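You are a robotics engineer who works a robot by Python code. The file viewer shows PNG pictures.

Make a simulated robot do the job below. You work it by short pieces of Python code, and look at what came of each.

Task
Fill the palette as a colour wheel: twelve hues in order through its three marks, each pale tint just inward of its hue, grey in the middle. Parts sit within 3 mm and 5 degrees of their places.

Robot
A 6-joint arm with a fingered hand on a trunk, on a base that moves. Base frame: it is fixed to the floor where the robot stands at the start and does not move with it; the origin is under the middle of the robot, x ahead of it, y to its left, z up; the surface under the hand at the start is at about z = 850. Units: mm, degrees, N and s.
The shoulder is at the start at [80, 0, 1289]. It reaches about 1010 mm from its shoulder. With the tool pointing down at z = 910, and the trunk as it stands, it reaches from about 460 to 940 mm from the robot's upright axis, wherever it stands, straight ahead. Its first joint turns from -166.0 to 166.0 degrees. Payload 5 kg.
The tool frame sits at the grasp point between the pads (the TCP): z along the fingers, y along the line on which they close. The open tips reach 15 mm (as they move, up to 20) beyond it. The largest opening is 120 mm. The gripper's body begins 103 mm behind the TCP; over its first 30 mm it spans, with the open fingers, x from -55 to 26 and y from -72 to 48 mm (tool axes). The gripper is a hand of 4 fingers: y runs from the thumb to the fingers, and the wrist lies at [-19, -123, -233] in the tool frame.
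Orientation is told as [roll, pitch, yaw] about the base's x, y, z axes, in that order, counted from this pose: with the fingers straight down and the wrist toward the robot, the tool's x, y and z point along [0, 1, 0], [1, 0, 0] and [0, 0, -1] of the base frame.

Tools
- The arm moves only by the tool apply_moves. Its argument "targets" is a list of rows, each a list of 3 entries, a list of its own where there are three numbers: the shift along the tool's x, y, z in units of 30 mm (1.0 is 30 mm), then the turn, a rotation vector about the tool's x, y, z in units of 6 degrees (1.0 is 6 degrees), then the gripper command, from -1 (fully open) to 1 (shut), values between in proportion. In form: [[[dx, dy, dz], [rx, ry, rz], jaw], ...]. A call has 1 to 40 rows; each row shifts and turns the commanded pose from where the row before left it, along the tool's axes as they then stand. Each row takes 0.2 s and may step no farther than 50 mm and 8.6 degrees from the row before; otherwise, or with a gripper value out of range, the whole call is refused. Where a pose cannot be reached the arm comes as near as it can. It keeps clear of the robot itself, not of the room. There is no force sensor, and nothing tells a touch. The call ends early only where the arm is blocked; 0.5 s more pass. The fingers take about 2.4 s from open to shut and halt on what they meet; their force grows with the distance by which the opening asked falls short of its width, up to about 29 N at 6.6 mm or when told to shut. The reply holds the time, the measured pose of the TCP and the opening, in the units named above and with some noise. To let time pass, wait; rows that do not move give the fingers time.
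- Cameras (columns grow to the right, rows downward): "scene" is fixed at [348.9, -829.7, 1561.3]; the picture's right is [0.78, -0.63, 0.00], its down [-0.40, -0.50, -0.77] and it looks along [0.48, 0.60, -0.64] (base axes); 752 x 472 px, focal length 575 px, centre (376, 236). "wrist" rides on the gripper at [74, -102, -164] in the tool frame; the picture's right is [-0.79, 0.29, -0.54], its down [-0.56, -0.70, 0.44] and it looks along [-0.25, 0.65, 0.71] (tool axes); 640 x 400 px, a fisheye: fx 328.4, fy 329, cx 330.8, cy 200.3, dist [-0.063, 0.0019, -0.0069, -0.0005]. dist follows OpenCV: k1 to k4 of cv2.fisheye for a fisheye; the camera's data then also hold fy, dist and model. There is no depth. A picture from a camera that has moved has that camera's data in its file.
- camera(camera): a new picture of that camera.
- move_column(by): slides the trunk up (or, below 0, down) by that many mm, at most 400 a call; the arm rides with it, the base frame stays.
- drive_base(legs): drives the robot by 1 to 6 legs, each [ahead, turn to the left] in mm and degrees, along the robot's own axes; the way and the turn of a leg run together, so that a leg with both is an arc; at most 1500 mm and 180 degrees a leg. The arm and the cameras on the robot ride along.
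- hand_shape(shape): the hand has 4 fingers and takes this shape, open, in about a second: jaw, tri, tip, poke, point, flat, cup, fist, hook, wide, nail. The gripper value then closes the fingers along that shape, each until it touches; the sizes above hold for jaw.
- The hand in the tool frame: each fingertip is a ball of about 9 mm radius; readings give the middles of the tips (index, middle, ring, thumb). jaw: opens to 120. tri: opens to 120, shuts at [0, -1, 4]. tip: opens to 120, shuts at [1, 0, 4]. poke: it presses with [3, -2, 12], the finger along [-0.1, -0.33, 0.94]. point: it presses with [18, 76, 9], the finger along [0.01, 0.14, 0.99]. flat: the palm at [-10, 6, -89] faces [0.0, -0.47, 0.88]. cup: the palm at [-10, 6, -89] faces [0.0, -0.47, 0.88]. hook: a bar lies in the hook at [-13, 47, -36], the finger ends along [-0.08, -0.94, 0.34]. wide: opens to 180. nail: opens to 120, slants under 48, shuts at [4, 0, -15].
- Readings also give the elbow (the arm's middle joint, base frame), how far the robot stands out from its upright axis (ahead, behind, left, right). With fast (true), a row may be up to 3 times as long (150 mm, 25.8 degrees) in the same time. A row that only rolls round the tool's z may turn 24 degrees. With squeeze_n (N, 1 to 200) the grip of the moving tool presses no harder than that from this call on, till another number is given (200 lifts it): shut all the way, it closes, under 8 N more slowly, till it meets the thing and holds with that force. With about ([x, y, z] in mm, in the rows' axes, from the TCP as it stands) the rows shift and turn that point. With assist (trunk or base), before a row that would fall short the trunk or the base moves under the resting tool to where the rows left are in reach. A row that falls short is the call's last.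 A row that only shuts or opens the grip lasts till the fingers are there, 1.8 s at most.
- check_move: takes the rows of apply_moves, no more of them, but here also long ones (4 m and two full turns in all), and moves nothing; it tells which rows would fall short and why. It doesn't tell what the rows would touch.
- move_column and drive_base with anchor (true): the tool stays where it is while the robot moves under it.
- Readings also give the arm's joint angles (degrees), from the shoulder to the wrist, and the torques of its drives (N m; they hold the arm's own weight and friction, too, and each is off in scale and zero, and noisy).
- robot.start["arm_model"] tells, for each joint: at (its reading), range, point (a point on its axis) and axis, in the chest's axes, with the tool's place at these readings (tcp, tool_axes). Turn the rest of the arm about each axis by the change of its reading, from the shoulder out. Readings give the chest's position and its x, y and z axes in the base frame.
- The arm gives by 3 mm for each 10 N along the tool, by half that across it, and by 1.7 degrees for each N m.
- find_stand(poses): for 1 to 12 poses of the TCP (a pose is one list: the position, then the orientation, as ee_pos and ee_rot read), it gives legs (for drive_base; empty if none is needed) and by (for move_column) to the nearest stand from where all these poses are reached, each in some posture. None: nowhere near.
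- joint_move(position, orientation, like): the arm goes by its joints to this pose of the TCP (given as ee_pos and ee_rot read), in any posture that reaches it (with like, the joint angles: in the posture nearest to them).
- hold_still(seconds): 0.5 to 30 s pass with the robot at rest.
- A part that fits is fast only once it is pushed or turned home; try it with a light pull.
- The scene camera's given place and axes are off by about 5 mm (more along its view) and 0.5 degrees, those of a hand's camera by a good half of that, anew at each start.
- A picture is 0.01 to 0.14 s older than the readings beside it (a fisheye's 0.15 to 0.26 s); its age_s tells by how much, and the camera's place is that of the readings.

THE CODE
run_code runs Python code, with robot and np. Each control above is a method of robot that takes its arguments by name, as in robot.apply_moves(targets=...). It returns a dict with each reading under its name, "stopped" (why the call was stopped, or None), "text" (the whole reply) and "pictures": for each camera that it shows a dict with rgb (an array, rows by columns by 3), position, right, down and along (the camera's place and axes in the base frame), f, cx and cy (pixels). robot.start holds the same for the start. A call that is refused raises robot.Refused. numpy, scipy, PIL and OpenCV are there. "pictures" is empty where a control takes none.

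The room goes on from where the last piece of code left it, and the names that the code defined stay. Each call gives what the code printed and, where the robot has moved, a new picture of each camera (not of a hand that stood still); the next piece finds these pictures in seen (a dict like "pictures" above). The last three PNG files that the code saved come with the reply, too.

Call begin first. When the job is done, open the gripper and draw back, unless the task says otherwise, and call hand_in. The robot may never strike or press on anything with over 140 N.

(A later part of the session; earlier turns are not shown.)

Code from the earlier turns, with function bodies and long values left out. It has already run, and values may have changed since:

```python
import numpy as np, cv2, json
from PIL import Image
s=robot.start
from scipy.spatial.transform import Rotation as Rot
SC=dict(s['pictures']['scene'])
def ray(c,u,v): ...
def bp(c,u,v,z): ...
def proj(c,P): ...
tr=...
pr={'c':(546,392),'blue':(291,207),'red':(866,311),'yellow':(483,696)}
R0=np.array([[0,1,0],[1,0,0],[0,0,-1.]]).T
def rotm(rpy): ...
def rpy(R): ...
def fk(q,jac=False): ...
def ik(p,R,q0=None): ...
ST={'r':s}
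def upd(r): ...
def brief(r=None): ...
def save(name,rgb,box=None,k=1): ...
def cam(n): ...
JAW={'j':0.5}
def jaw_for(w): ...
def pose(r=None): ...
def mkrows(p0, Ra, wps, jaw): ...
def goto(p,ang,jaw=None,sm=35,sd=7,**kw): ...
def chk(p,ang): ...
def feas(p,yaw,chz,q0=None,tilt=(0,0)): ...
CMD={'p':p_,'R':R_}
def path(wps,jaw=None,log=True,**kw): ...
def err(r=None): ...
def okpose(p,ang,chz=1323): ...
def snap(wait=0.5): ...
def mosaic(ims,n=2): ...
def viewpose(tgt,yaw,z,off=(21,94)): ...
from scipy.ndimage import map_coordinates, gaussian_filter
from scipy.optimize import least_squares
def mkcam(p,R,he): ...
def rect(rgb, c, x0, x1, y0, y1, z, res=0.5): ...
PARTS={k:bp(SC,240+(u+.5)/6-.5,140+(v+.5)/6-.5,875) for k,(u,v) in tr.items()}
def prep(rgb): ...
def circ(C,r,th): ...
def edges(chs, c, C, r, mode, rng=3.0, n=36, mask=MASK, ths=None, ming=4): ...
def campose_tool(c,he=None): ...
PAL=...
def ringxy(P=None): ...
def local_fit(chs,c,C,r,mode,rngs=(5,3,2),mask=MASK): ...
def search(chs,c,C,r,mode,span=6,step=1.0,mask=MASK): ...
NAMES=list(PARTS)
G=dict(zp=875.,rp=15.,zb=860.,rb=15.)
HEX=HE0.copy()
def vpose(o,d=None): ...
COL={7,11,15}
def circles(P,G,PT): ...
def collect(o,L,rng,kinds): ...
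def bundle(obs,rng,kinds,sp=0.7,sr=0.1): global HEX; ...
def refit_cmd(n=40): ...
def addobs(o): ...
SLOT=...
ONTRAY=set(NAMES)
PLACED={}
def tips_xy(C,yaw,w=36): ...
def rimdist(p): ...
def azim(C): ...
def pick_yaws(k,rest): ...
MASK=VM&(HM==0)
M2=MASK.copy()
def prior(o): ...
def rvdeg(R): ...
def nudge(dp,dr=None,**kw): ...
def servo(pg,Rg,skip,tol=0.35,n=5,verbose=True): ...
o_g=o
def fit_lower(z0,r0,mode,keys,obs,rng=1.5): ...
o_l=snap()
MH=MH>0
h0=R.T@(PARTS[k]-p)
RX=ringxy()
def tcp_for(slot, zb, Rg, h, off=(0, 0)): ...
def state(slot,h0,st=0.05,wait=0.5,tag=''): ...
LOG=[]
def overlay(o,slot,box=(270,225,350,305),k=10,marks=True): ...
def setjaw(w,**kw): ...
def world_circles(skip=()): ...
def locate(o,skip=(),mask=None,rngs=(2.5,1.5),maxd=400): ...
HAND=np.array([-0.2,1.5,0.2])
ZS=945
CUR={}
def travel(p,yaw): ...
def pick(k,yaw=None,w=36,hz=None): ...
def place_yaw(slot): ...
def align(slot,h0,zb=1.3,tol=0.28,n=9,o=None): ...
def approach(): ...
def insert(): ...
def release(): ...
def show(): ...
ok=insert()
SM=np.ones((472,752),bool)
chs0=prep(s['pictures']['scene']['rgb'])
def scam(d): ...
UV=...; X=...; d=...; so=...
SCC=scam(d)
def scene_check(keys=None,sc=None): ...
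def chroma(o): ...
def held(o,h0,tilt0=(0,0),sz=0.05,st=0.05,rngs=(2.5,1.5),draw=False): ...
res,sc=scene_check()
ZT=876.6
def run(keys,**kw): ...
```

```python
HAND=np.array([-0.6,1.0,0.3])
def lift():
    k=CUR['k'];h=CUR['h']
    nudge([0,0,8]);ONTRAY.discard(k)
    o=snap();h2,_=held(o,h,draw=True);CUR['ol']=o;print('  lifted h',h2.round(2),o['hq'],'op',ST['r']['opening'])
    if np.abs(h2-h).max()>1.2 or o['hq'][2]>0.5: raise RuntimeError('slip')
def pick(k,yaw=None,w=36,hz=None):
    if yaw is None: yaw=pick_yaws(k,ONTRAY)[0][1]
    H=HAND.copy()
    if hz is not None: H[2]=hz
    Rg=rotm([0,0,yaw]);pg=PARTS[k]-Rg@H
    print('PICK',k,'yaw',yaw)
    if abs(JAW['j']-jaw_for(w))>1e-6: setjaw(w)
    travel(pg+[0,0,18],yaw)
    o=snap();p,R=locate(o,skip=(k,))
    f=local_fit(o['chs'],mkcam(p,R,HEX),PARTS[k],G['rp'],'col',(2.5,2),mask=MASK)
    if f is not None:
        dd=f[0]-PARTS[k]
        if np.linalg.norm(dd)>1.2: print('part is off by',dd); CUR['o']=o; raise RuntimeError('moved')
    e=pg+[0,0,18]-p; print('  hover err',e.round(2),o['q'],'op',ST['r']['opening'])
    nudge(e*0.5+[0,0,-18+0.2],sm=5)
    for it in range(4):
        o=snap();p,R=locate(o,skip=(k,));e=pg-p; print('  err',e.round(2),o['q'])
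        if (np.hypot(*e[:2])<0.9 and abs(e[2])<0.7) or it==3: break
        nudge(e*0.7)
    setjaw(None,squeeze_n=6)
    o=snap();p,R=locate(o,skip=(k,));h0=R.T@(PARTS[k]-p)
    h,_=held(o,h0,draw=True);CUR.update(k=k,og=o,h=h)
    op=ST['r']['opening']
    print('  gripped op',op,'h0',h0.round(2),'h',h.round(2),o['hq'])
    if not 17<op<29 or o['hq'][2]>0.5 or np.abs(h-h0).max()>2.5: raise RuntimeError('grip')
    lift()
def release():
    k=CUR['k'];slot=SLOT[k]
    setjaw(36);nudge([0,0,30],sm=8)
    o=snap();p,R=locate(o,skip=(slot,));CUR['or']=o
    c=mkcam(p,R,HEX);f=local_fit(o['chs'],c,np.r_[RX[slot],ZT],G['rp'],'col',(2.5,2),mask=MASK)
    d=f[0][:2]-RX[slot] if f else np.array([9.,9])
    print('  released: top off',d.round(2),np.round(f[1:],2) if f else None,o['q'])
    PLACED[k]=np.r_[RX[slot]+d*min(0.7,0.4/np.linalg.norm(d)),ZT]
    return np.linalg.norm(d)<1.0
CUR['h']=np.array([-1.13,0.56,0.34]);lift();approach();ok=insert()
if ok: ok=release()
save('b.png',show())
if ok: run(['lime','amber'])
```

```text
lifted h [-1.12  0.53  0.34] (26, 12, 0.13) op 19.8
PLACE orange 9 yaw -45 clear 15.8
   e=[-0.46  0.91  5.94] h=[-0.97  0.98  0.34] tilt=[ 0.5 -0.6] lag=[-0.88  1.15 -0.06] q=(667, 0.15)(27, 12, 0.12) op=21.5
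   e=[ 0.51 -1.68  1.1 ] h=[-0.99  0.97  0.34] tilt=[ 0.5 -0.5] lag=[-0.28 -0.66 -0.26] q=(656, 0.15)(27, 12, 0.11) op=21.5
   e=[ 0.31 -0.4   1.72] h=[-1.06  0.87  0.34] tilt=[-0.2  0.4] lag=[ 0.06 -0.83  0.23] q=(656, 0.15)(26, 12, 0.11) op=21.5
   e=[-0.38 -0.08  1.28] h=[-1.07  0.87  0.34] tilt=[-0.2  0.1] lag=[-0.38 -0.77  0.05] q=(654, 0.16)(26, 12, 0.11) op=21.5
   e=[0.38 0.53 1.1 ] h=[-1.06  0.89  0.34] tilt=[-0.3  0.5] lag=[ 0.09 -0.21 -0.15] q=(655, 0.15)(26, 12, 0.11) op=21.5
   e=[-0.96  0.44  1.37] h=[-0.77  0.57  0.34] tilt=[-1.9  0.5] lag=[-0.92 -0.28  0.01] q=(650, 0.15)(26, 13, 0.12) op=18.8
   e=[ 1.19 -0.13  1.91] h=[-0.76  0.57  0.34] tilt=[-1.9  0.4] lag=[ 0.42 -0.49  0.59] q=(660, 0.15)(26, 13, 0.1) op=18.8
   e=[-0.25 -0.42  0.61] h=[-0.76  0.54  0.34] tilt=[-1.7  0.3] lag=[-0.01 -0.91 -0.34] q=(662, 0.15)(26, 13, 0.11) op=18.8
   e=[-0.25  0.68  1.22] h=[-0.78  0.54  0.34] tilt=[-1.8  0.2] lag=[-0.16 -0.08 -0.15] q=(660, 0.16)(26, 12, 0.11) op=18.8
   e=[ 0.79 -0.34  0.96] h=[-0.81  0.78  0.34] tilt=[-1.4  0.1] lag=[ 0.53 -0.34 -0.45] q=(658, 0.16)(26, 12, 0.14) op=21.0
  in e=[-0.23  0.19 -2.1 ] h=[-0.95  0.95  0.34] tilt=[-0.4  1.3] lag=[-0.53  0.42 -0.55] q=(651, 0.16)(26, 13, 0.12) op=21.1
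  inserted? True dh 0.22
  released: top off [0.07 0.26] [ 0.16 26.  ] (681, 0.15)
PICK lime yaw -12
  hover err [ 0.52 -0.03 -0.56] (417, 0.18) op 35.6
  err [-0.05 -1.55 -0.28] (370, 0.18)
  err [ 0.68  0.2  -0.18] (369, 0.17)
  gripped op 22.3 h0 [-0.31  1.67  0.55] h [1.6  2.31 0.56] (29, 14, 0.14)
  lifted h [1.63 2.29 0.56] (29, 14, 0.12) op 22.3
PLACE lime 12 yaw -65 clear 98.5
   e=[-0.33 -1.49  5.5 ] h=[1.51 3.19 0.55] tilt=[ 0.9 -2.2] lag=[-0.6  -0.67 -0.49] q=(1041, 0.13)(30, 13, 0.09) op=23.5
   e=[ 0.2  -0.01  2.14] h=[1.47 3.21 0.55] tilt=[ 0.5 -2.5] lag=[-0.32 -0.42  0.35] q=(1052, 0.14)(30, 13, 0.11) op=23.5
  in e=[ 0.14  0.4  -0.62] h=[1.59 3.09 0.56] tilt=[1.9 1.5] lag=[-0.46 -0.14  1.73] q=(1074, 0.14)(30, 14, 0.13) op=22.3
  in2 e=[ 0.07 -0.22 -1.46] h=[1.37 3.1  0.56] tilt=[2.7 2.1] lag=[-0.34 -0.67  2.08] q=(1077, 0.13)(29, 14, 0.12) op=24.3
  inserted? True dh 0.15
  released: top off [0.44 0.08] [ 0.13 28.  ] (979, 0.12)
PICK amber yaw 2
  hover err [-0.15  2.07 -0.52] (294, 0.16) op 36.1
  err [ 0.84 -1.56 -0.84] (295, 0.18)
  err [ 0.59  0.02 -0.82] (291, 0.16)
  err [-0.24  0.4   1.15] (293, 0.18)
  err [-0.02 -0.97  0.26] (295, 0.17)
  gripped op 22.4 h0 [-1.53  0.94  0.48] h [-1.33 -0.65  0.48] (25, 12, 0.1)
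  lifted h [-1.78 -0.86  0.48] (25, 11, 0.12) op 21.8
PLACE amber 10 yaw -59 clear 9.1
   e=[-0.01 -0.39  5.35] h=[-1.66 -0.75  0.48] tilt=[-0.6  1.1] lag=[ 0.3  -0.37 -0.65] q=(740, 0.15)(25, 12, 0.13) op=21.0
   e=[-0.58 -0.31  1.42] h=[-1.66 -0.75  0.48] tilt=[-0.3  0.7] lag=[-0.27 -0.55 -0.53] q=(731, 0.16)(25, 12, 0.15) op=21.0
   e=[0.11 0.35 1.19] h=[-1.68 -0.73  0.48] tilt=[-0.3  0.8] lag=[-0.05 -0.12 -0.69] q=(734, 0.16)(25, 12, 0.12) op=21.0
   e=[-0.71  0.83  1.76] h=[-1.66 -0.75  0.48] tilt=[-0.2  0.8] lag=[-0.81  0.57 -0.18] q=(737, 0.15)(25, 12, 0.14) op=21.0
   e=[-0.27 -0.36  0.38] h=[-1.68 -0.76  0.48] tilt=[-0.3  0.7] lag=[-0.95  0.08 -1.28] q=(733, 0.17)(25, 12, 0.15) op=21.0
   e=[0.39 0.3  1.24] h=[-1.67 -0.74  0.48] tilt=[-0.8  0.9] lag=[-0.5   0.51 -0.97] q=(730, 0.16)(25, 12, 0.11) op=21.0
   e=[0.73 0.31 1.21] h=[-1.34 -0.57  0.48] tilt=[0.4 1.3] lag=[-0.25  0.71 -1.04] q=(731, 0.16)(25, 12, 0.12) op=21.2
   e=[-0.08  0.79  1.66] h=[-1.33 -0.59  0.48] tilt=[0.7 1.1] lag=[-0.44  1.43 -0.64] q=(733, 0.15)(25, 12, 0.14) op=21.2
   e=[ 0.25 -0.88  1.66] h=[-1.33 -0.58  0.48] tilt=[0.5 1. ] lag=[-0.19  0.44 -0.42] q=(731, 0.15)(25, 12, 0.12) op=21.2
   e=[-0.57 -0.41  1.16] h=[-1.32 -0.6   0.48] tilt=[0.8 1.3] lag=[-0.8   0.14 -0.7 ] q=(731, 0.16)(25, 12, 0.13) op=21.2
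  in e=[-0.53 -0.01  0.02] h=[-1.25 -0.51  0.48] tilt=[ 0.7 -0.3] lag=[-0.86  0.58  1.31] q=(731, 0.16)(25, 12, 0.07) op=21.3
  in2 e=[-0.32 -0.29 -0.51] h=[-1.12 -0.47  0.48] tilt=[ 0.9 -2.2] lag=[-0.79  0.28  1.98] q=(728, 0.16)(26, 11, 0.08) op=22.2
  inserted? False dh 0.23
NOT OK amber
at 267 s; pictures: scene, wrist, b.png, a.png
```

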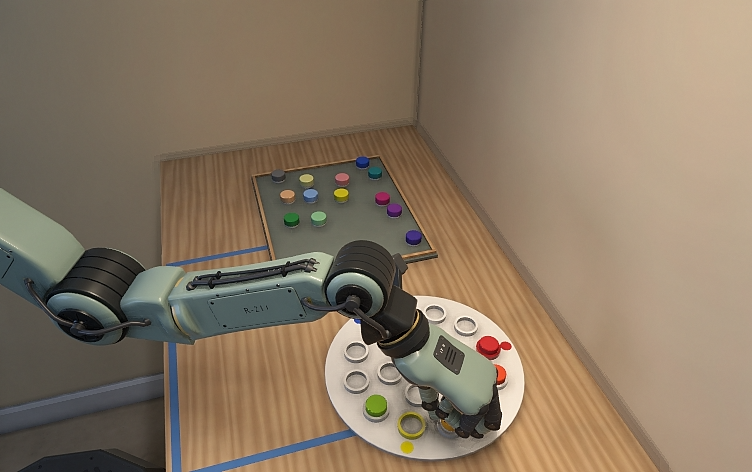

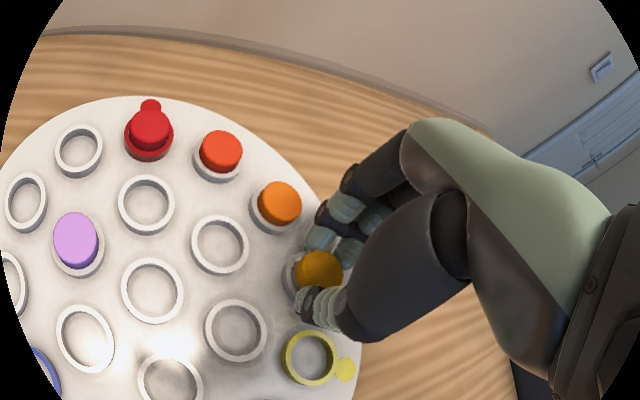

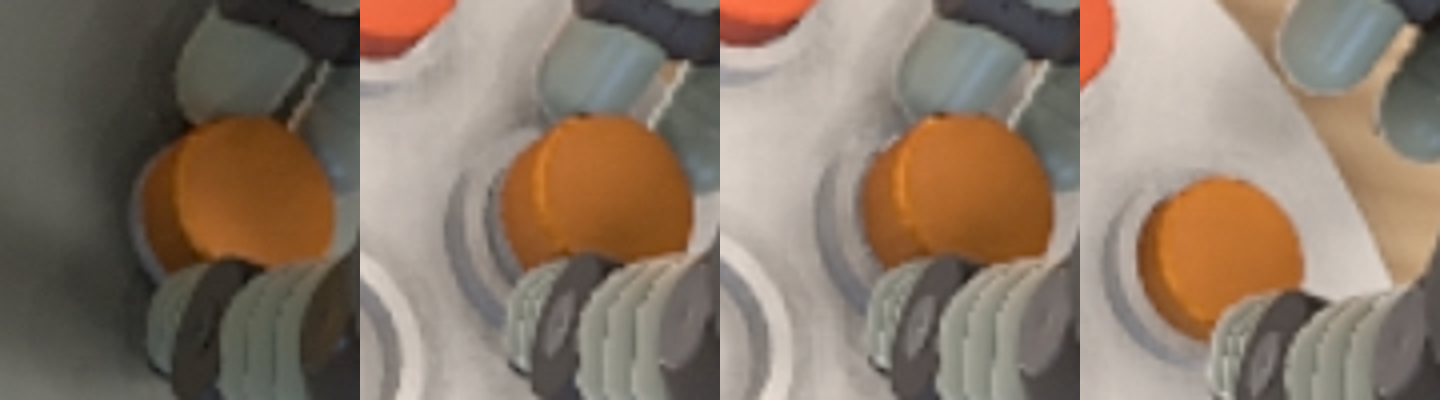

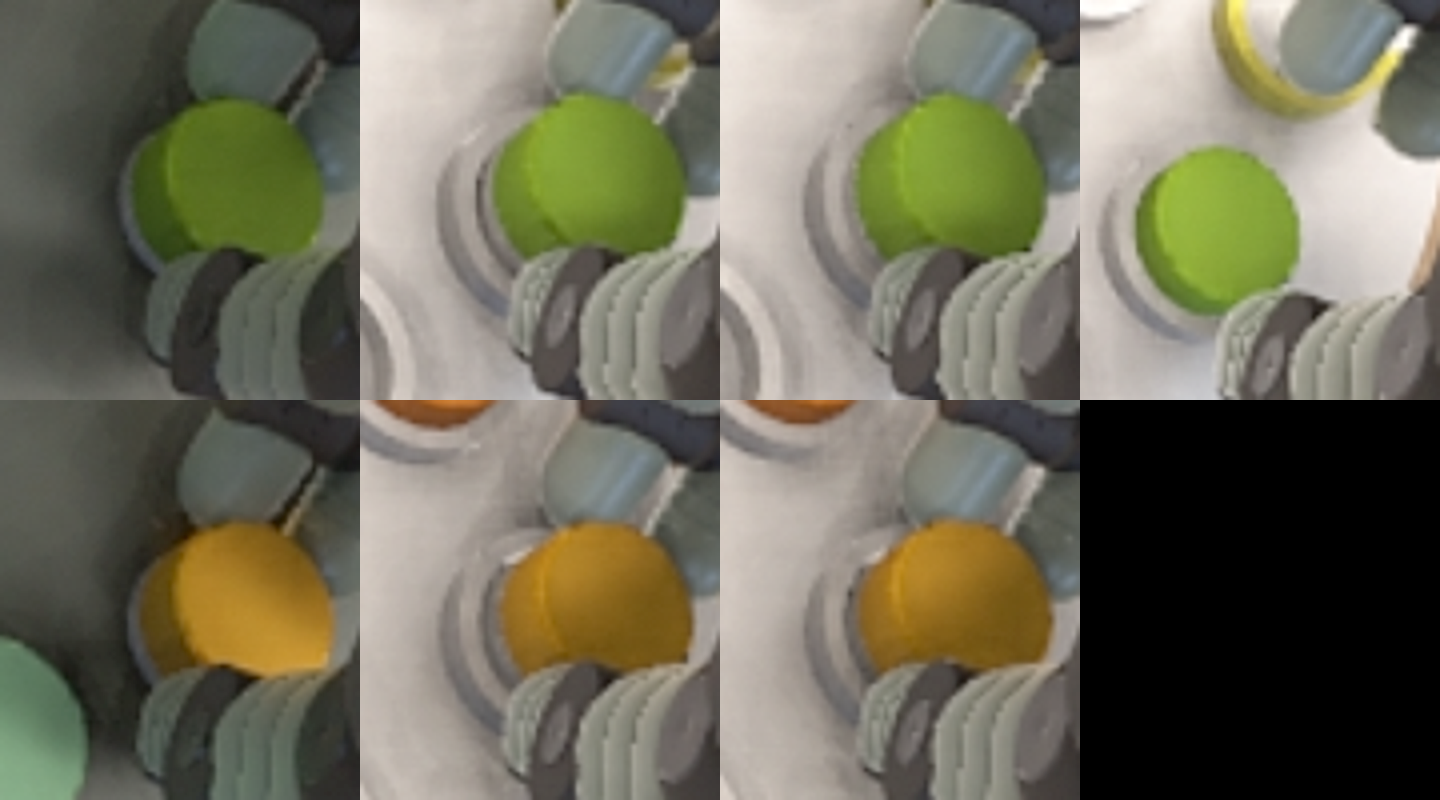

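```python
slot=10;h0=CUR['h']
nudge([0.45,0.65,0.3]);o=state(slot,h0,tag='slide');L=[CUR['oi'],o]
save('a.png',np.hstack([overlay(x,slot) for x in L]))
```

```text
slide e=[-0.36 -0.12 -0.93] h=[-1.51 -0.26  0.48] tilt=[ 2.2 -2. ] lag=[-1.03  0.19  1.26] q=(732, 0.15)(26, 11, 0.12) op=22.7
at 268 s; pictures: scene, wrist, a.png
```

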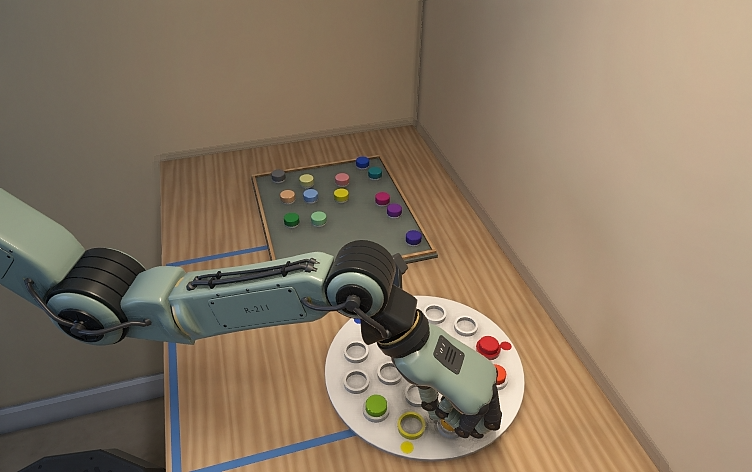

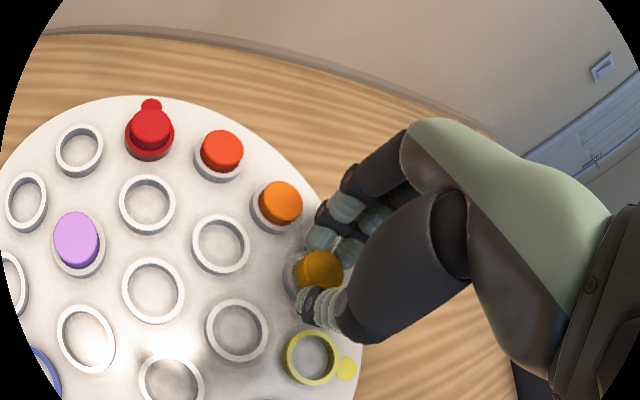

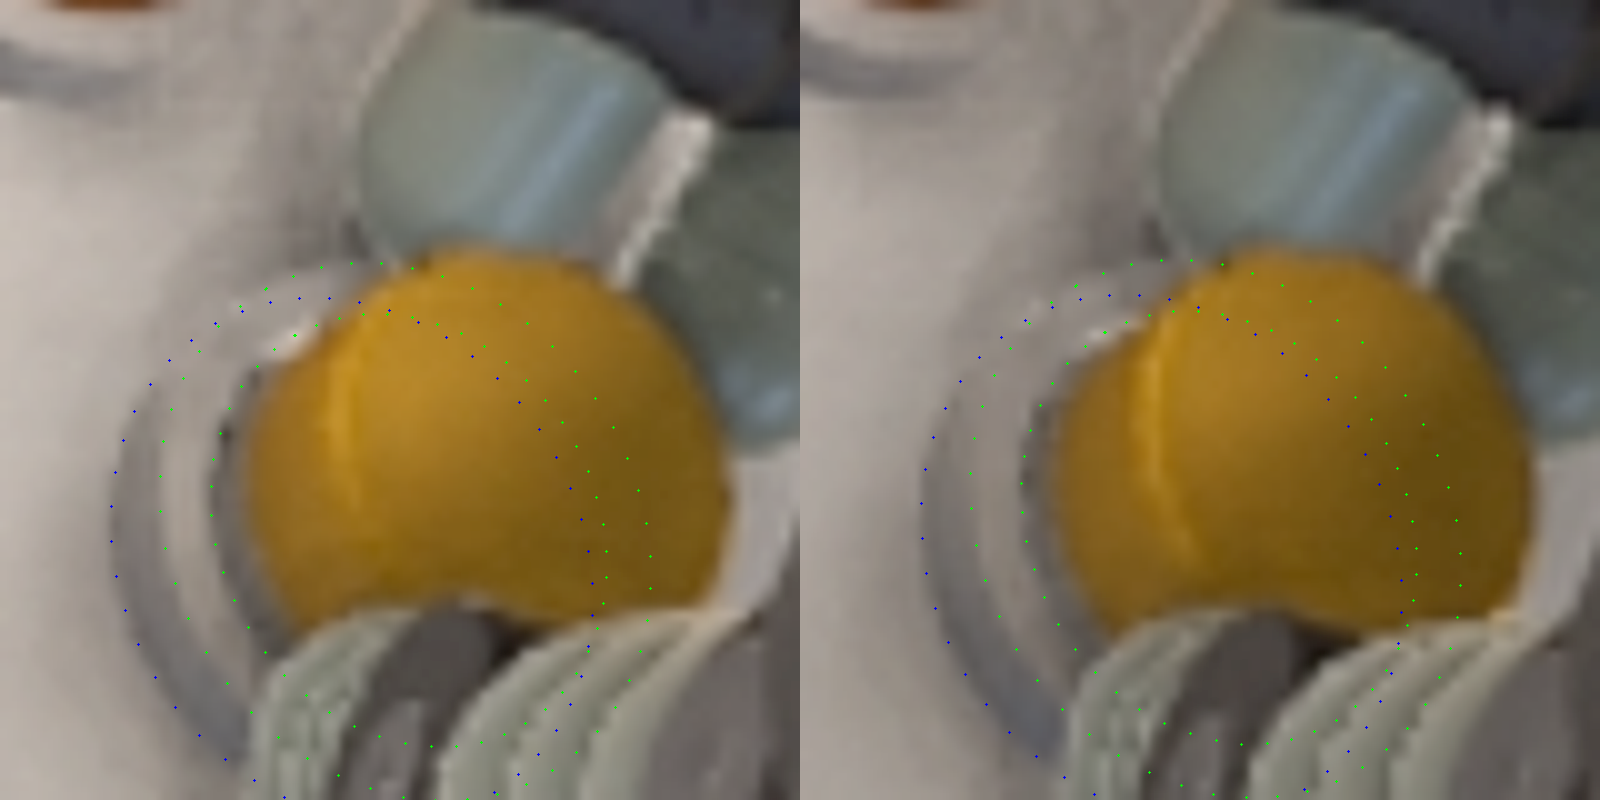

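```python
def state(slot,h0,wait=0.5,tag=''):
    o=snap(wait);p,R=locate(o,skip=(slot,));h,t=held(o,h0,draw=True);h2,t2=held(o,h0,st=1.5)
    b=h2+Rot.from_rotvec(np.radians([t2[0],t2[1],0])).apply([0,0,16])
    e=p+R@b-np.r_[RX[slot],PAL['zr']]
    o['lag']=p-CMD['p']
    print(f"  {tag} e={e.round(2)} h={h.round(2)} tilt={t2.round(1)} lag={o['lag'].round(2)} q={o['q'][1]},{o['hq'][2]}")
    o['e']=e;o['h']=h;o['tilt']=t2
    return o
def align(slot,h0,zb=1.1,tol=0.3,n=10,o=None,off=(0,0)):
    o=o or state(slot,h0);lags=[]
    for it in range(n):
        e=o['e']-np.r_[off,0];lags.append(o['lag'])
        if np.hypot(*e[:2])<tol+0.015*it and 0.1<e[2]<2.0: break
        b=np.mean(lags[-4:],0)
        d=-(e-[0,0,zb])+(o['lag']-b)*0.8
        if len(lags)>1 and np.linalg.norm(d[:2])<0.25: d[:2]=-e[:2]*0.6
        nudge(d); o=state(slot,h0)
    return o
nudge([0.3,0,3.6]);CUR['oa']=align(slot,h0,off=(0.1,0));ok=insert()
if ok: ok=release()
save('a.png',show())
```

```text
e=[-0.55  0.18  2.  ] h=[-1.38 -0.56  0.48] tilt=[0.8 0.1] lag=[-1.45  0.06  0.59] q=0.16,0.11
   e=[1.12 0.16 1.99] h=[-1.39 -0.56  0.48] tilt=[0.8 0.1] lag=[-0.43  0.21  1.48] q=0.17,0.13
   e=[-0.36 -0.13  0.56] h=[-1.39 -0.57  0.48] tilt=[0.8 0.2] lag=[-1.28  0.01  0.58] q=0.15,0.13
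   e=[ 0.19  0.26 -0.23] h=[-1.44 -1.03  0.48] tilt=[-0.3 -0.6] lag=[-0.71  0.11 -0.51] q=0.16,0.1
   e=[0.28 0.03 0.68] h=[-1.43 -1.03  0.48] tilt=[-0.3 -0.6] lag=[-0.75  0.15 -0.09] q=0.16,0.12
  in e=[ 0.27 -0.23 -2.78] h=[-1.53 -1.05  0.48] tilt=[ 0.3 -0.3] lag=[-0.65 -0.17 -0.88] q=0.15,0.1
  inserted? True dh 0.1
  released: top off [0.57 0.08] [ 0.12 26.  ] (766, 0.14)
at 278 s; pictures: scene, wrist, a.png
```

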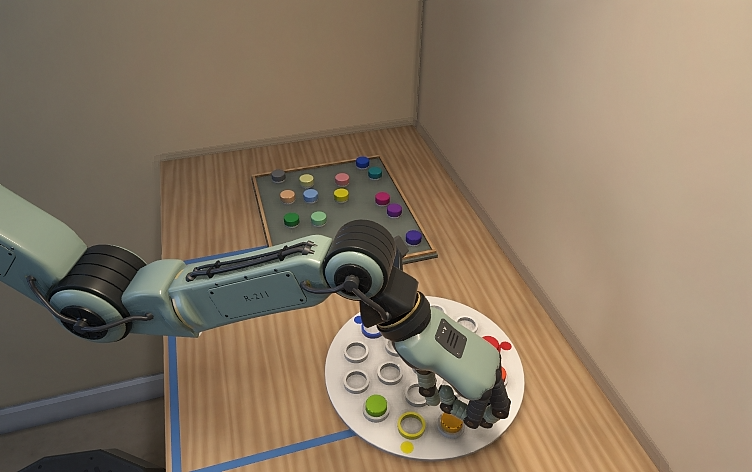

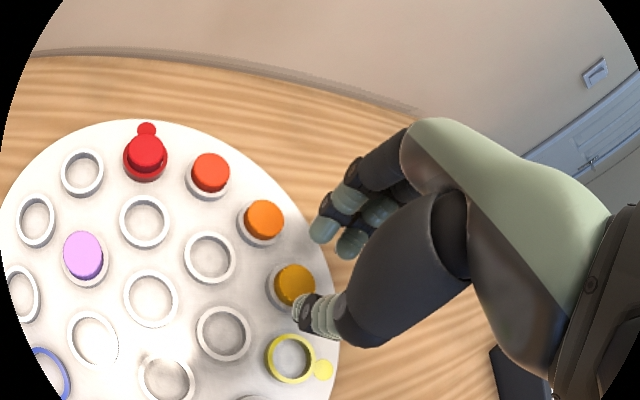

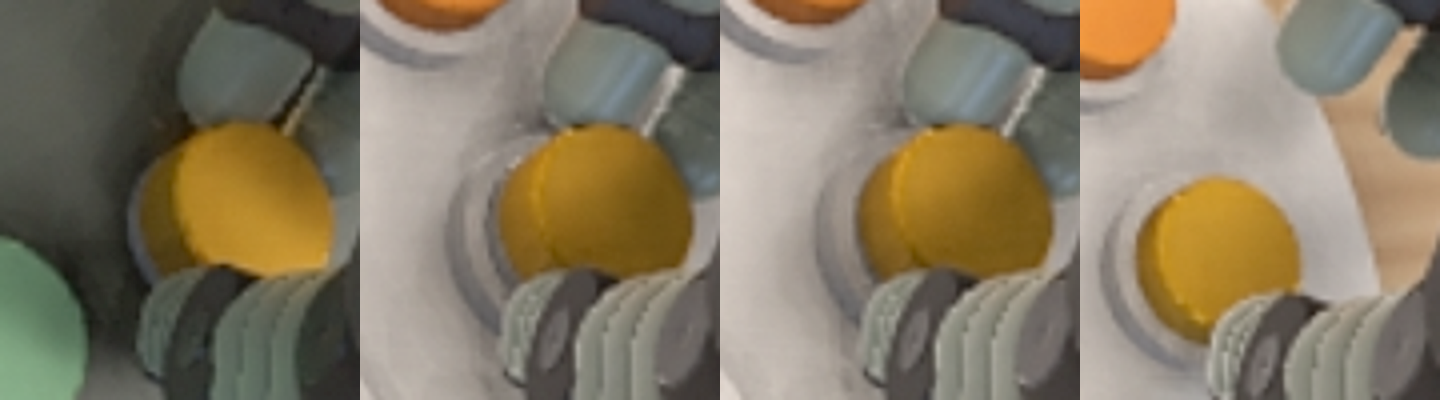

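```python
OFF=(0.25,0.0)
def approach():
    k=CUR['k'];slot=SLOT[k];yaw,cl=place_yaw(slot);print('PLACE',k,slot,'yaw',yaw,'clear',cl)
    Rg=rotm([0,0,yaw]);travel(tcp_for(slot,5,Rg,CUR['h']),yaw)
    o=state(slot,CUR['h'])
    if np.abs(o['h']-CUR['h']).max()>1.8 or o['hq'][2]>0.5: CUR['o']=o; raise RuntimeError('slip')
    CUR['oa']=align(slot,CUR['h'],o=o,off=OFF)
def insert_retry(n=3):
    slot=SLOT[CUR['k']]
    for i in range(n):
        if insert(): return True
        o=CUR['oi']
        if np.linalg.norm(o['h']-CUR['oa']['h'])>1.2 or i==n-1: return False
        up=1.3-o['e'][2]+(o['lag'][2]-CUR['oa']['lag'][2])
        nudge([0,0,max(up,2)]);CUR['oa']=align(slot,CUR['h'],off=OFF)
def run(keys,**kw):
    rows=[]
    try:
        for k_ in keys:
            CUR.clear();pick(k_,**kw);approach();ok=insert_retry()
            if ok: ok=release()
            im=show();rows.append(np.pad(im,((0,0),(0,1440-im.shape[1]),(0,0))))
            if not ok: print('NOT OK',k_);break
    finally:
        if rows: save('a.png',np.vstack(rows),k=0.75)
run(['green','t_green','yellow'])
```

```text
PICK green yaw 26
  hover err [-0.28 -0.19  0.42] (98, 0.18) op 36.1
  err [-0.03  0.4  -0.51] (97, 0.2)
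  gripped op 23.0 h0 [-0.3   1.15  0.93] h [-0.67  0.11  0.93] (26, 12, 0.2)
  lifted h [-0.73  0.03  0.93] (26, 12, 0.13) op 23.0
PLACE green 13 yaw -22 clear 18.7
   e=[-1.42  1.47  4.07] h=[-0.41 -0.43  0.93] tilt=[0.7 0.1] lag=[-0.9   1.   -0.93] q=0.13,0.16
   e=[0.07 0.31 2.22] h=[-0.42 -0.42  0.93] tilt=[0.8 0.1] lag=[-1.07  1.33  0.19] q=0.16,0.19
   e=[-0.04  0.08  1.19] h=[-0.64 -0.41  0.93] tilt=[0.6 0.4] lag=[-1.27  1.45 -0.16] q=0.15,0.18
  in e=[-0.35  0.26 -3.08] h=[-0.67 -0.45  0.93] tilt=[0.9 0.7] lag=[-1.5   1.6  -1.25] q=0.14,0.24
  inserted? True dh 0.06
  released: top off [0.7  0.22] [ 0.11 25.  ] (540, 0.15)
PICK t_green yaw -6
  hover err [-0.39 -1.27  0.5 ] (233, 0.18) op 33.5
  err [ 0.1  -0.53 -0.87] (245, 0.19)
  err [ 0.05 -0.49  0.32] (240, 0.16)
  gripped op 21.8 h0 [-1.07  1.11 -0.08] h [-0.6   0.89 -0.08] (27, 12, 0.19)
  lifted h [-0.73  0.82 -0.08] (26, 12, 0.11) op 21.6
PLACE t_green 4 yaw -53 clear 7.6
   e=[-1.46  0.08  3.59] h=[-0.59  0.88 -0.08] tilt=[ 0.3 -0.3] lag=[-1.43  0.11 -1.42] q=0.13,0.16
   e=[ 1.64 -0.62  1.33] h=[-0.64  0.89 -0.08] tilt=[ 0.2 -0.4] lag=[-0.02 -0.47 -1.19] q=0.13,0.13
   e=[ 0.3  -0.4   2.15] h=[-0.43  0.55 -0.08] tilt=[-0.3  0.3] lag=[-0.62 -1.04 -0.23] q=0.14,0.17
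   e=[ 0.35 -0.53  1.95] h=[-0.42  0.56 -0.08] tilt=[-0.2  0.3] lag=[-0.54 -1.41  0.05] q=0.13,0.17
   e=[-0.79  0.73  1.56] h=[-0.67  0.24 -0.08] tilt=[-0.6  0.4] lag=[-1.29 -0.54 -0.09] q=0.13,0.19
   e=[-0.04  1.12  0.51] h=[-0.7   0.29 -0.08] tilt=[-0.7  0.6] lag=[-1.06  0.36 -0.9 ] q=0.13,0.16
   e=[0.15 1.1  0.56] h=[-0.45  0.46 -0.08] tilt=[-0.2 -0.2] lag=[-1.18  0.64 -0.95] q=0.13,0.14
   e=[-0.42  0.22  1.39] h=[-0.43  0.44 -0.08] tilt=[-0.3 -0.4] lag=[-1.72  0.17 -0.28] q=0.13,0.11
   e=[1.14 0.05 0.82] h=[-0.43  0.46 -0.08] tilt=[-0.2  0.1] lag=[-0.56  0.18 -0.78] q=0.13,0.11
   e=[ 0.99 -0.27  0.76] h=[-0.8   0.69 -0.08] tilt=[-0.3  0.4] lag=[-0.16  0.42 -1.08] q=0.14,0.12
   e=[ 0.94 -0.22  0.8 ] h=[-0.79  0.61 -0.08] tilt=[-0.1  0.3] lag=[-0.01  0.06 -1.13] q=0.13,0.16
  in e=[ 0.49  0.41 -1.55] h=[-0.91  0.78 -0.08] tilt=[-0.3  0.3] lag=[-0.49  0.92 -0.68] q=0.12,0.12
  in2 e=[ 0.49  0.36 -2.62] h=[-0.72  0.77 -0.08] tilt=[-0.1  0. ] lag=[-0.57  0.75 -0.54] q=0.12,0.15
  inserted? True dh 0.17
  released: top off [0.39 0.43] [ 0.23 25.  ] (710, 0.13)
PICK yellow yaw -3
  hover err [-0.84  0.34  1.67] (226, 0.19) op 34.7
  err [-0.27  0.29 -1.71] (208, 0.21)
  err [-0.34  0.31 -0.73] (208, 0.18)
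  err [-0.37  0.32  0.49] (201, 0.19)
  gripped op 18.9 h0 [-0.82  1.05  0.44] h [-0.77  0.05  0.43] (26, 12, 0.13)
  lifted h [-0.86 -0.12  0.43] (26, 12, 0.15) op 19.2
PLACE yellow 11 yaw -39 clear 7.1
   e=[-0.67 -1.14  4.38] h=[-0.81  0.23  0.43] tilt=[-0.1 -0.5] lag=[-0.69 -0.93 -0.62] q=0.13,0.09
   e=[-0.47  1.    1.05] h=[-1.04  0.21  0.44] tilt=[ 0.3 -0.1] lag=[-1.26  0.15 -0.67] q=0.15,0.16
   e=[ 0.37 -0.27  0.88] h=[-1.32  0.38  0.43] tilt=[-0.  -0.2] lag=[-0.88 -0.19 -0.87] q=0.15,0.13
  in e=[ 0.43 -0.42 -1.14] h=[-1.29  0.31  0.44] tilt=[0.2 0. ] lag=[-0.8  -0.46 -0.01] q=0.14,0.16
  in2 e=[ 0.48  0.14 -3.09] h=[-0.74  0.31  0.44] tilt=[0.3 0.2] lag=[-1.1  -0.31 -0.76] q=0.15,0.12
  inserted? True dh 0.58
  released: top off [0.18 0.23] [ 0.12 24.  ] (1015, 0.12)
at 357 s; pictures: scene, wrist, a.png
```

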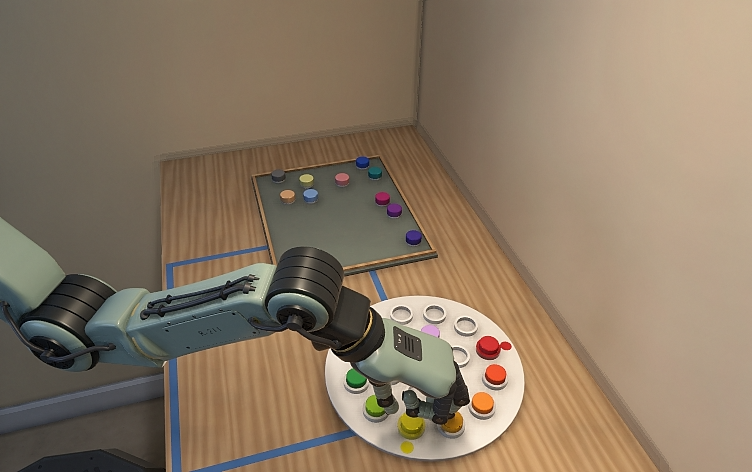

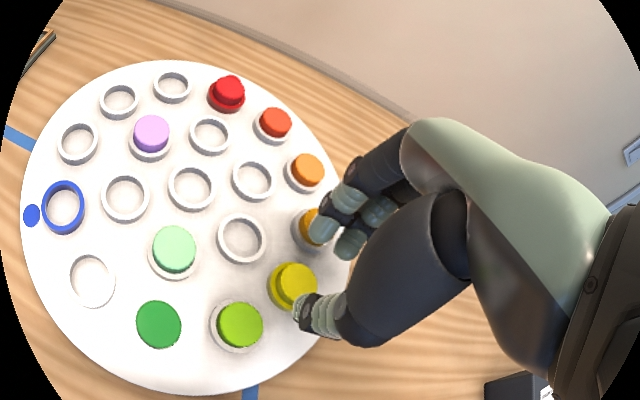

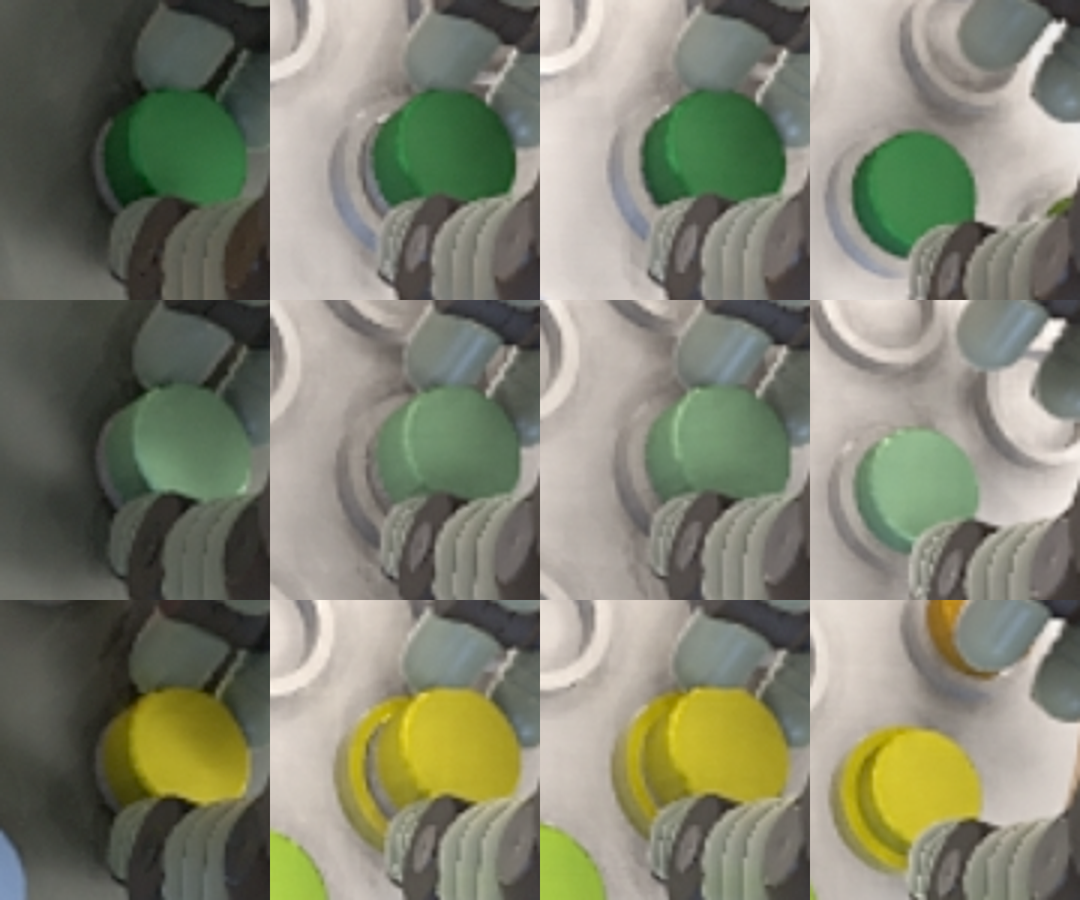

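```python
CUR.clear();pick('grey');approach()
save('a.png',np.hstack([CUR[x]['him'] for x in ('og','ol','oa')]),k=1.4)
```

```text
PICK grey yaw -15
  hover err [-1.25  0.61 -0.89] (15, 0.5) op 35.7
  err [-0.73 -0.28  0.34] (24, 0.18)
  gripped op 24.2 h0 [-0.97  0.4  -0.1 ] h [-0.56  1.73 -0.1 ] (20, 9, 0.25)
  lifted h [-0.62  1.66 -0.1 ] (20, 10, 0.16) op 23.4
PLACE grey 0 yaw -49 clear 7.8
   e=[-1.92 -0.63  3.46] h=[-1.55  1.99 -0.1 ] tilt=[-0.9 -0.6] lag=[-1.38  0.37 -1.55] q=0.15,0.28
   e=[ 0.59 -0.7   2.21] h=[-1.49  1.89 -0.11] tilt=[-0.9 -1. ] lag=[-1.04 -0.37 -0.44] q=0.14,0.33
   e=[-0.12 -0.35  0.85] h=[-1.5   1.92 -0.11] tilt=[-0.9 -1.1] lag=[-1.53 -0.41 -1.14] q=0.14,0.36
   e=[0.61 0.52 0.64] h=[-1.42  1.79 -0.11] tilt=[-0.7 -1.1] lag=[-1.    0.07 -1.52] q=0.15,0.4
   e=[ 0.09 -0.68  1.46] h=[-1.49  1.93 -0.11] tilt=[-1. -1.] lag=[-1.41 -0.54 -0.88] q=0.15,0.37
   e=[0.85 0.12 0.87] h=[-1.41  1.84 -0.11] tilt=[-0.9 -1.1] lag=[-0.67 -0.37 -1.2 ] q=0.14,0.36
   e=[ 0.98 -0.01  0.86] h=[-1.44  2.1  -0.1 ] tilt=[-0.4 -0.4] lag=[-0.49 -0.21 -1.42] q=0.14,0.25
   e=[ 0.98 -0.08  0.89] h=[-1.44  2.15 -0.1 ] tilt=[-0.6 -0.5] lag=[-0.09 -0.26 -1.49] q=0.14,0.25
   e=[1.18 0.83 1.74] h=[-0.76  1.5  -0.1 ] tilt=[ 0.2 -0.1] lag=[ 0.27 -0.54 -0.66] q=0.15,0.22
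   e=[ 0.28 -0.23  0.56] h=[-0.74  1.66 -0.1 ] tilt=[ 0.  -0.3] lag=[-0.18 -0.5  -1.62] q=0.14,0.31
at 383 s; pictures: scene, wrist, a.png
```

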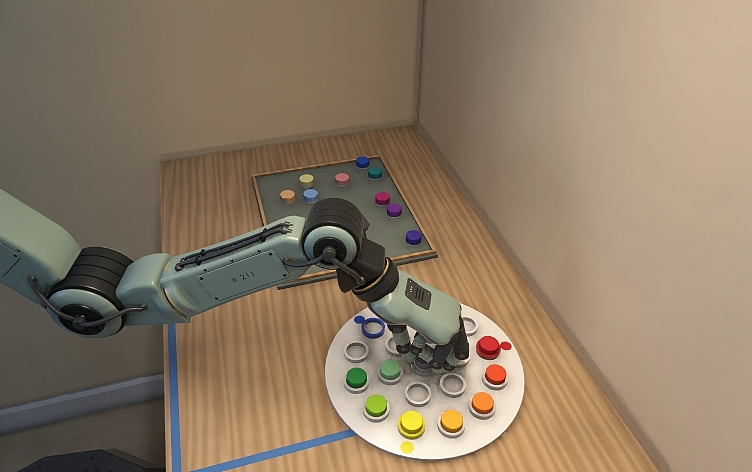

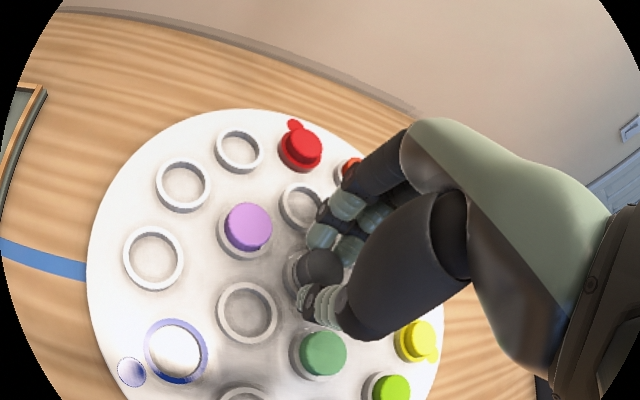

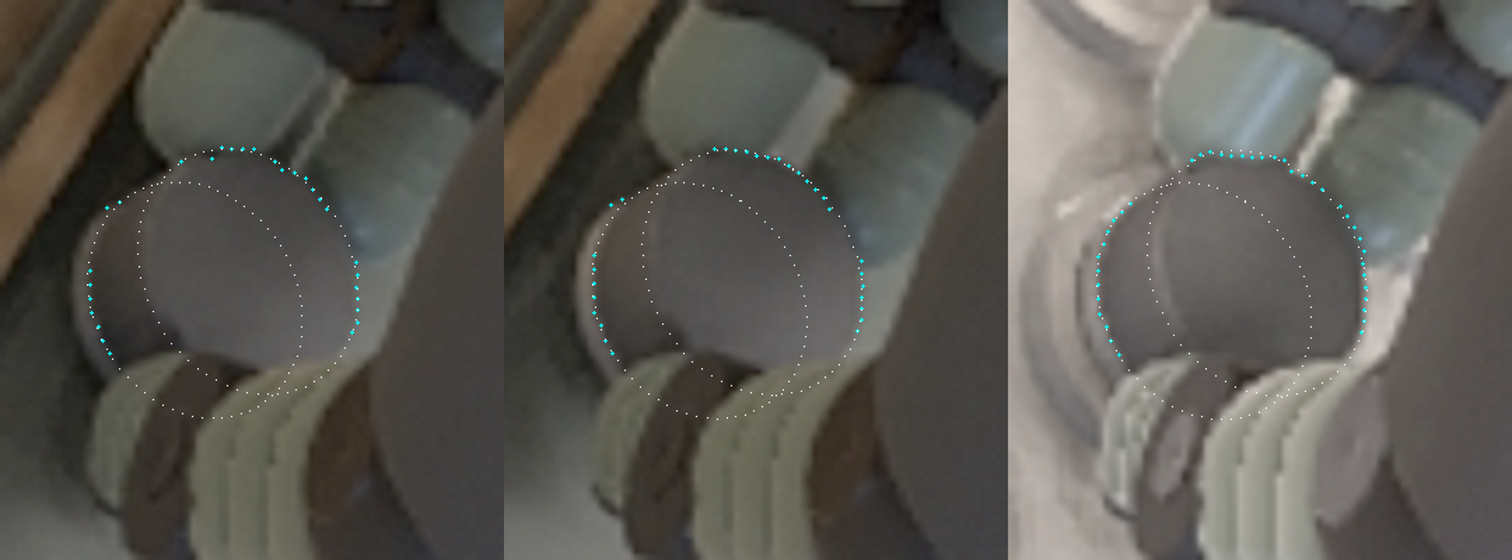

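```python
ok=insert_retry()
if ok: ok=release()
save('b.png',show())
if ok: run(['t_orange','t_blue'])
```

```text
in e=[ 0.28 -0.15 -1.73] h=[-0.71  1.58 -0.1 ] tilt=[ 0.2 -0.2] lag=[-0.11 -0.52 -1.36] q=0.14,0.27
  in2 e=[-0.01 -0.68 -2.95] h=[-1.33  1.64 -0.1 ] tilt=[-0.2 -0.8] lag=[-0.03 -0.59 -1.38] q=0.16,0.4
  inserted? True dh 0.59
  released: top off [ 0.07 -0.12] [ 0.14 26.  ] (557, 0.13)
PICK t_orange yaw 33
  hover err [-0.9  -0.15 -0.38] (40, 0.29) op 36.0
  err [-0.49  1.44  0.5 ] (0, 0)
  err [-0.55  1.44  0.39] (0, 0)
  err [-0.33  0.03  0.72] (0, 0)
  err [-0.55 -0.91  0.54] (0, 0)
  gripped op 23.2 h0 [-1.09  0.06 -0.12] h [-0.25  2.72 -0.12] (28, 13, 0.1)
Traceback (most recent call last):
  File "code39", line 5, in <module>
    if ok: run(['t_orange','t_blue'])
           ~~~^^^^^^^^^^^^^^^^^^^^^^^
  File "code37", line 21, in run
    CUR.clear();pick(k_,**kw);approach();ok=insert_retry()
                ~~~~^^^^^^^^^
  File "code34", line 32, in pick
    if not 17<op<29 or o['hq'][2]>0.5 or np.abs(h-h0).max()>2.5: raise RuntimeError('grip')
                                                                 ^^^^^^^^^^^^^^^^^^^^^^^^^^
RuntimeError: grip
at 401 s; pictures: scene, wrist, b.png
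```

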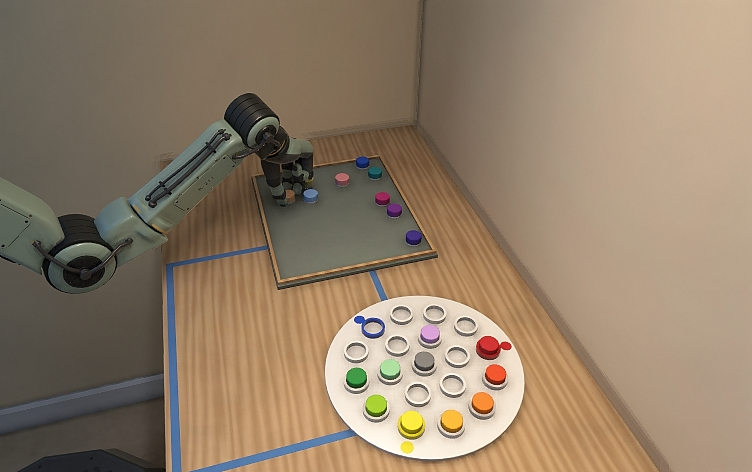

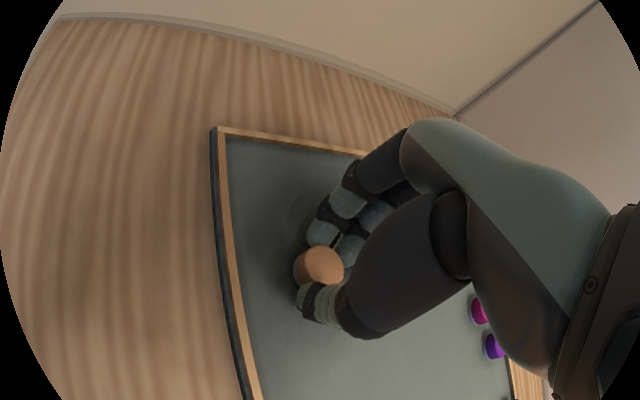

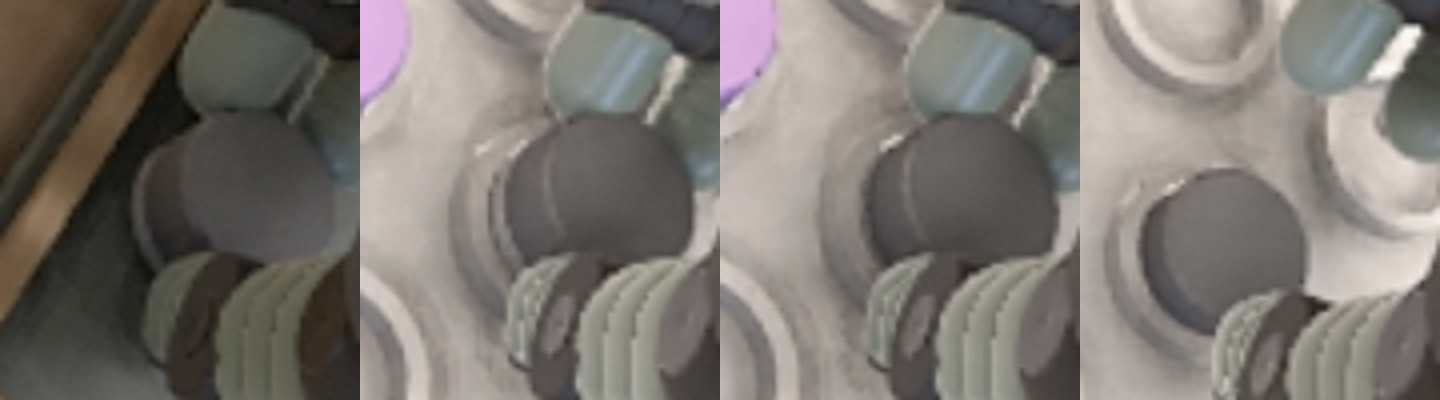

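```python
lift();approach();ok=insert_retry()
if ok: ok=release()
save('b.png',show())
def pick(k,yaw=None,w=36,hz=None):
    if yaw is None: yaw=pick_yaws(k,ONTRAY)[0][1]
    H=HAND.copy()
    if hz is not None: H[2]=hz
    Rg=rotm([0,0,yaw]);pg=PARTS[k]-Rg@H
    print('PICK',k,'yaw',yaw)
    if abs(JAW['j']-jaw_for(w))>1e-6: setjaw(w)
    travel(pg+[0,0,18],yaw)
    o=snap();p,R=locate(o,skip=(k,))
    f=local_fit(o['chs'],mkcam(p,R,HEX),PARTS[k],G['rp'],'col',(2.5,2),mask=MASK)
    if f is not None:
        dd=f[0]-PARTS[k]
        if np.linalg.norm(dd)>1.8: print('part is off by',dd); CUR['o']=o; raise RuntimeError('moved')
    e=pg+[0,0,18]-p; print('  hover err',e.round(2),o['q'],'op',ST['r']['opening'])
    nudge(e*0.5+[0,0,-18+0.2],sm=5)
    for it in range(4):
        o=snap();p,R=locate(o,mask=MASK);e=pg-p; print('  err',e.round(2),o['q'])
        if (np.hypot(*e[:2])<0.9 and abs(e[2])<0.7) or it==3: break
        nudge(e*0.7)
    setjaw(None,squeeze_n=6)
    o=snap();p,R=locate(o,skip=(k,));h0=R.T@(PARTS[k]-p)
    h,_=held(o,h0,draw=True,rngs=(4,2.5,1.5));CUR.update(k=k,og=o,h=h)
    op=ST['r']['opening']
    print('  gripped op',op,'h0',h0.round(2),'h',h.round(2),o['hq'])
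    if not 17<op<29 or o['hq'][2]>0.5 or np.abs(h-h0).max()>3.5: raise RuntimeError('grip')
    lift()
if ok: run(['t_blue','t_yellow'])
```

```text
lifted h [-0.2   2.7  -0.12] (28, 13, 0.16) op 23.5
PLACE t_orange 2 yaw -27 clear 7.2
   e=[-2.04  0.66  3.54] h=[-0.48  2.55 -0.12] tilt=[-0.  -0.2] lag=[-1.74  0.83 -1.46] q=0.15,0.11
   e=[ 0.16 -0.82  1.62] h=[-0.49  2.57 -0.12] tilt=[ 0.1 -0. ] lag=[-1.83  0.   -0.93] q=0.16,0.08
   e=[ 0.65 -0.45  0.86] h=[-0.75  2.62 -0.12] tilt=[-0.2 -0.3] lag=[-1.33  0.2  -1.39] q=0.16,0.1
   e=[ 0.65 -0.51  0.8 ] h=[-0.78  2.65 -0.13] tilt=[-0.4 -0.5] lag=[-1.21 -0.12 -1.59] q=0.16,0.11
   e=[ 0.62 -0.47  0.82] h=[-0.77  2.63 -0.12] tilt=[-0.2 -0.4] lag=[-1.06 -0.35 -1.67] q=0.15,0.09
   e=[ 0.88 -0.08  0.96] h=[-0.91  2.61 -0.12] tilt=[-0.1 -0.4] lag=[-0.57 -0.1  -1.59] q=0.16,0.1
   e=[0.56 0.99 0.59] h=[-0.41  2.71 -0.12] tilt=[0.1 0.5] lag=[-1.01  0.35 -2.07] q=0.16,0.14
   e=[ 0.03 -0.04  1.47] h=[-0.34  2.73 -0.12] tilt=[-0.1  0.4] lag=[-1.25 -0.03 -1.42] q=0.15,0.15
  in e=[ 0.02 -0.49 -2.45] h=[-0.38  2.66 -0.12] tilt=[0.3 0.7] lag=[-1.15 -0.55 -1.87] q=0.15,0.17
  inserted? True dh 0.08
  released: top off [0.27 0.33] [ 0.23 28.  ] (720, 0.15)
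PICK t_blue yaw 0
  hover err [-1.76  1.82  2.14] (76, 0.21) op 34.9
  err [-0.48 -0.14  0.45] (88, 0.27)
  gripped op 22.7 h0 [-0.67  0.52 -0.13] h [-0.26  1.39 -0.13] (27, 13, 0.13)
  lifted h [-0.31  0.74 -0.13] (27, 12, 0.16) op 22.1
PLACE t_blue 5 yaw -22 clear 7.0
   e=[0.22 1.14 2.81] h=[-0.86  0.7  -0.13] tilt=[-0.1  0.4] lag=[ 1.04  1.44 -2.2 ] q=0.15,0.17
   e=[-0.71 -0.22  1.28] h=[-0.86  0.65 -0.13] tilt=[-0.   0.1] lag=[ 0.16  1.24 -2.02] q=0.14,0.13
   e=[-0.69 -0.26  1.23] h=[-0.85  0.69 -0.13] tilt=[-0.1  0.2] lag=[-0.48  1.05 -1.95] q=0.16,0.15
   e=[ 0.02 -0.99  1.29] h=[-0.87  0.66 -0.13] tilt=[-0.4  0.2] lag=[-0.13  0.24 -1.84] q=0.18,0.18
   e=[ 0.01 -1.02  1.2 ] h=[-0.87  0.71 -0.13] tilt=[-0.3 -0.1] lag=[-0.16 -0.13 -1.87] q=0.17,0.15
   e=[-0.01 -0.95  1.22] h=[-0.83  0.67 -0.13] tilt=[0.1 0. ] lag=[-0.37 -0.58 -1.79] q=0.17,0.17
   e=[0.68 0.13 1.2 ] h=[-0.32  0.57 -0.13] tilt=[-0.2  0.7] lag=[-0.05 -0.44 -1.75] q=0.14,0.2
   e=[0.54 0.16 0.86] h=[-0.28  0.56 -0.13] tilt=[-0.3  0.5] lag=[ 0.15 -0.15 -2.04] q=0.14,0.18
  in e=[ 0.25  0.05 -2.49] h=[-0.39  0.66 -0.13] tilt=[-0.2  0.1] lag=[-0.17 -0.06 -2.53] q=0.14,0.07
  inserted? True dh 0.14
  released: top off [ 0.22 -0.19] [ 0.17 26.  ] (470, 0.16)
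PICK t_yellow yaw 5
  hover err [-2.07  0.44  1.76] (0, 0) op 34.8
  err [-0.49  0.2   0.48] (12, 0.36)
  gripped op 20.8 h0 [-0.35  0.05  0.22] h [-0.39  0.88  0.21] (27, 12, 0.3)
  lifted h [-0.46  0.8   0.21] (26, 12, 0.29) op 21.0
PLACE t_yellow 3 yaw -23 clear 6.7
   e=[-1.55 -0.09  2.93] h=[-0.18  0.72  0.21] tilt=[-0.4  0.1] lag=[-1.53 -0.27 -2.08] q=0.16,0.09
   e=[ 0.72 -0.04  0.99] h=[-0.19  0.73  0.21] tilt=[-0.2 -0.1] lag=[-1.03 -0.29 -2.19] q=0.16,0.11
   e=[ 0.73 -0.09  0.92] h=[-0.19  0.73  0.21] tilt=[-0.3 -0.1] lag=[-0.78 -0.35 -2.32] q=0.17,0.08
   e=[ 0.72 -0.08  0.93] h=[-0.18  0.71  0.21] tilt=[-0.2 -0.2] lag=[-0.46 -0.42 -2.39] q=0.17,0.07
   e=[ 0.69 -0.09  0.95] h=[-0.19  0.7   0.21] tilt=[-0.2 -0.2] lag=[-0.2  -0.47 -2.43] q=0.17,0.11
   e=[0.18 0.26 1.57] h=[-0.18  0.72  0.21] tilt=[-0.4  0.1] lag=[-0.5  -0.19 -1.88] q=0.15,0.1
  in e=[ 0.27 -0.3  -2.18] h=[-0.3   0.68  0.21] tilt=[-0.1  0.3] lag=[-0.3  -0.71 -2.06] q=0.17,0.1
  inserted? True dh 0.12
  released: top off [0.05 0.45] [ 0.11 26.  ] (732, 0.16)
at 472 s; pictures: scene, wrist, b.png, a.png
```

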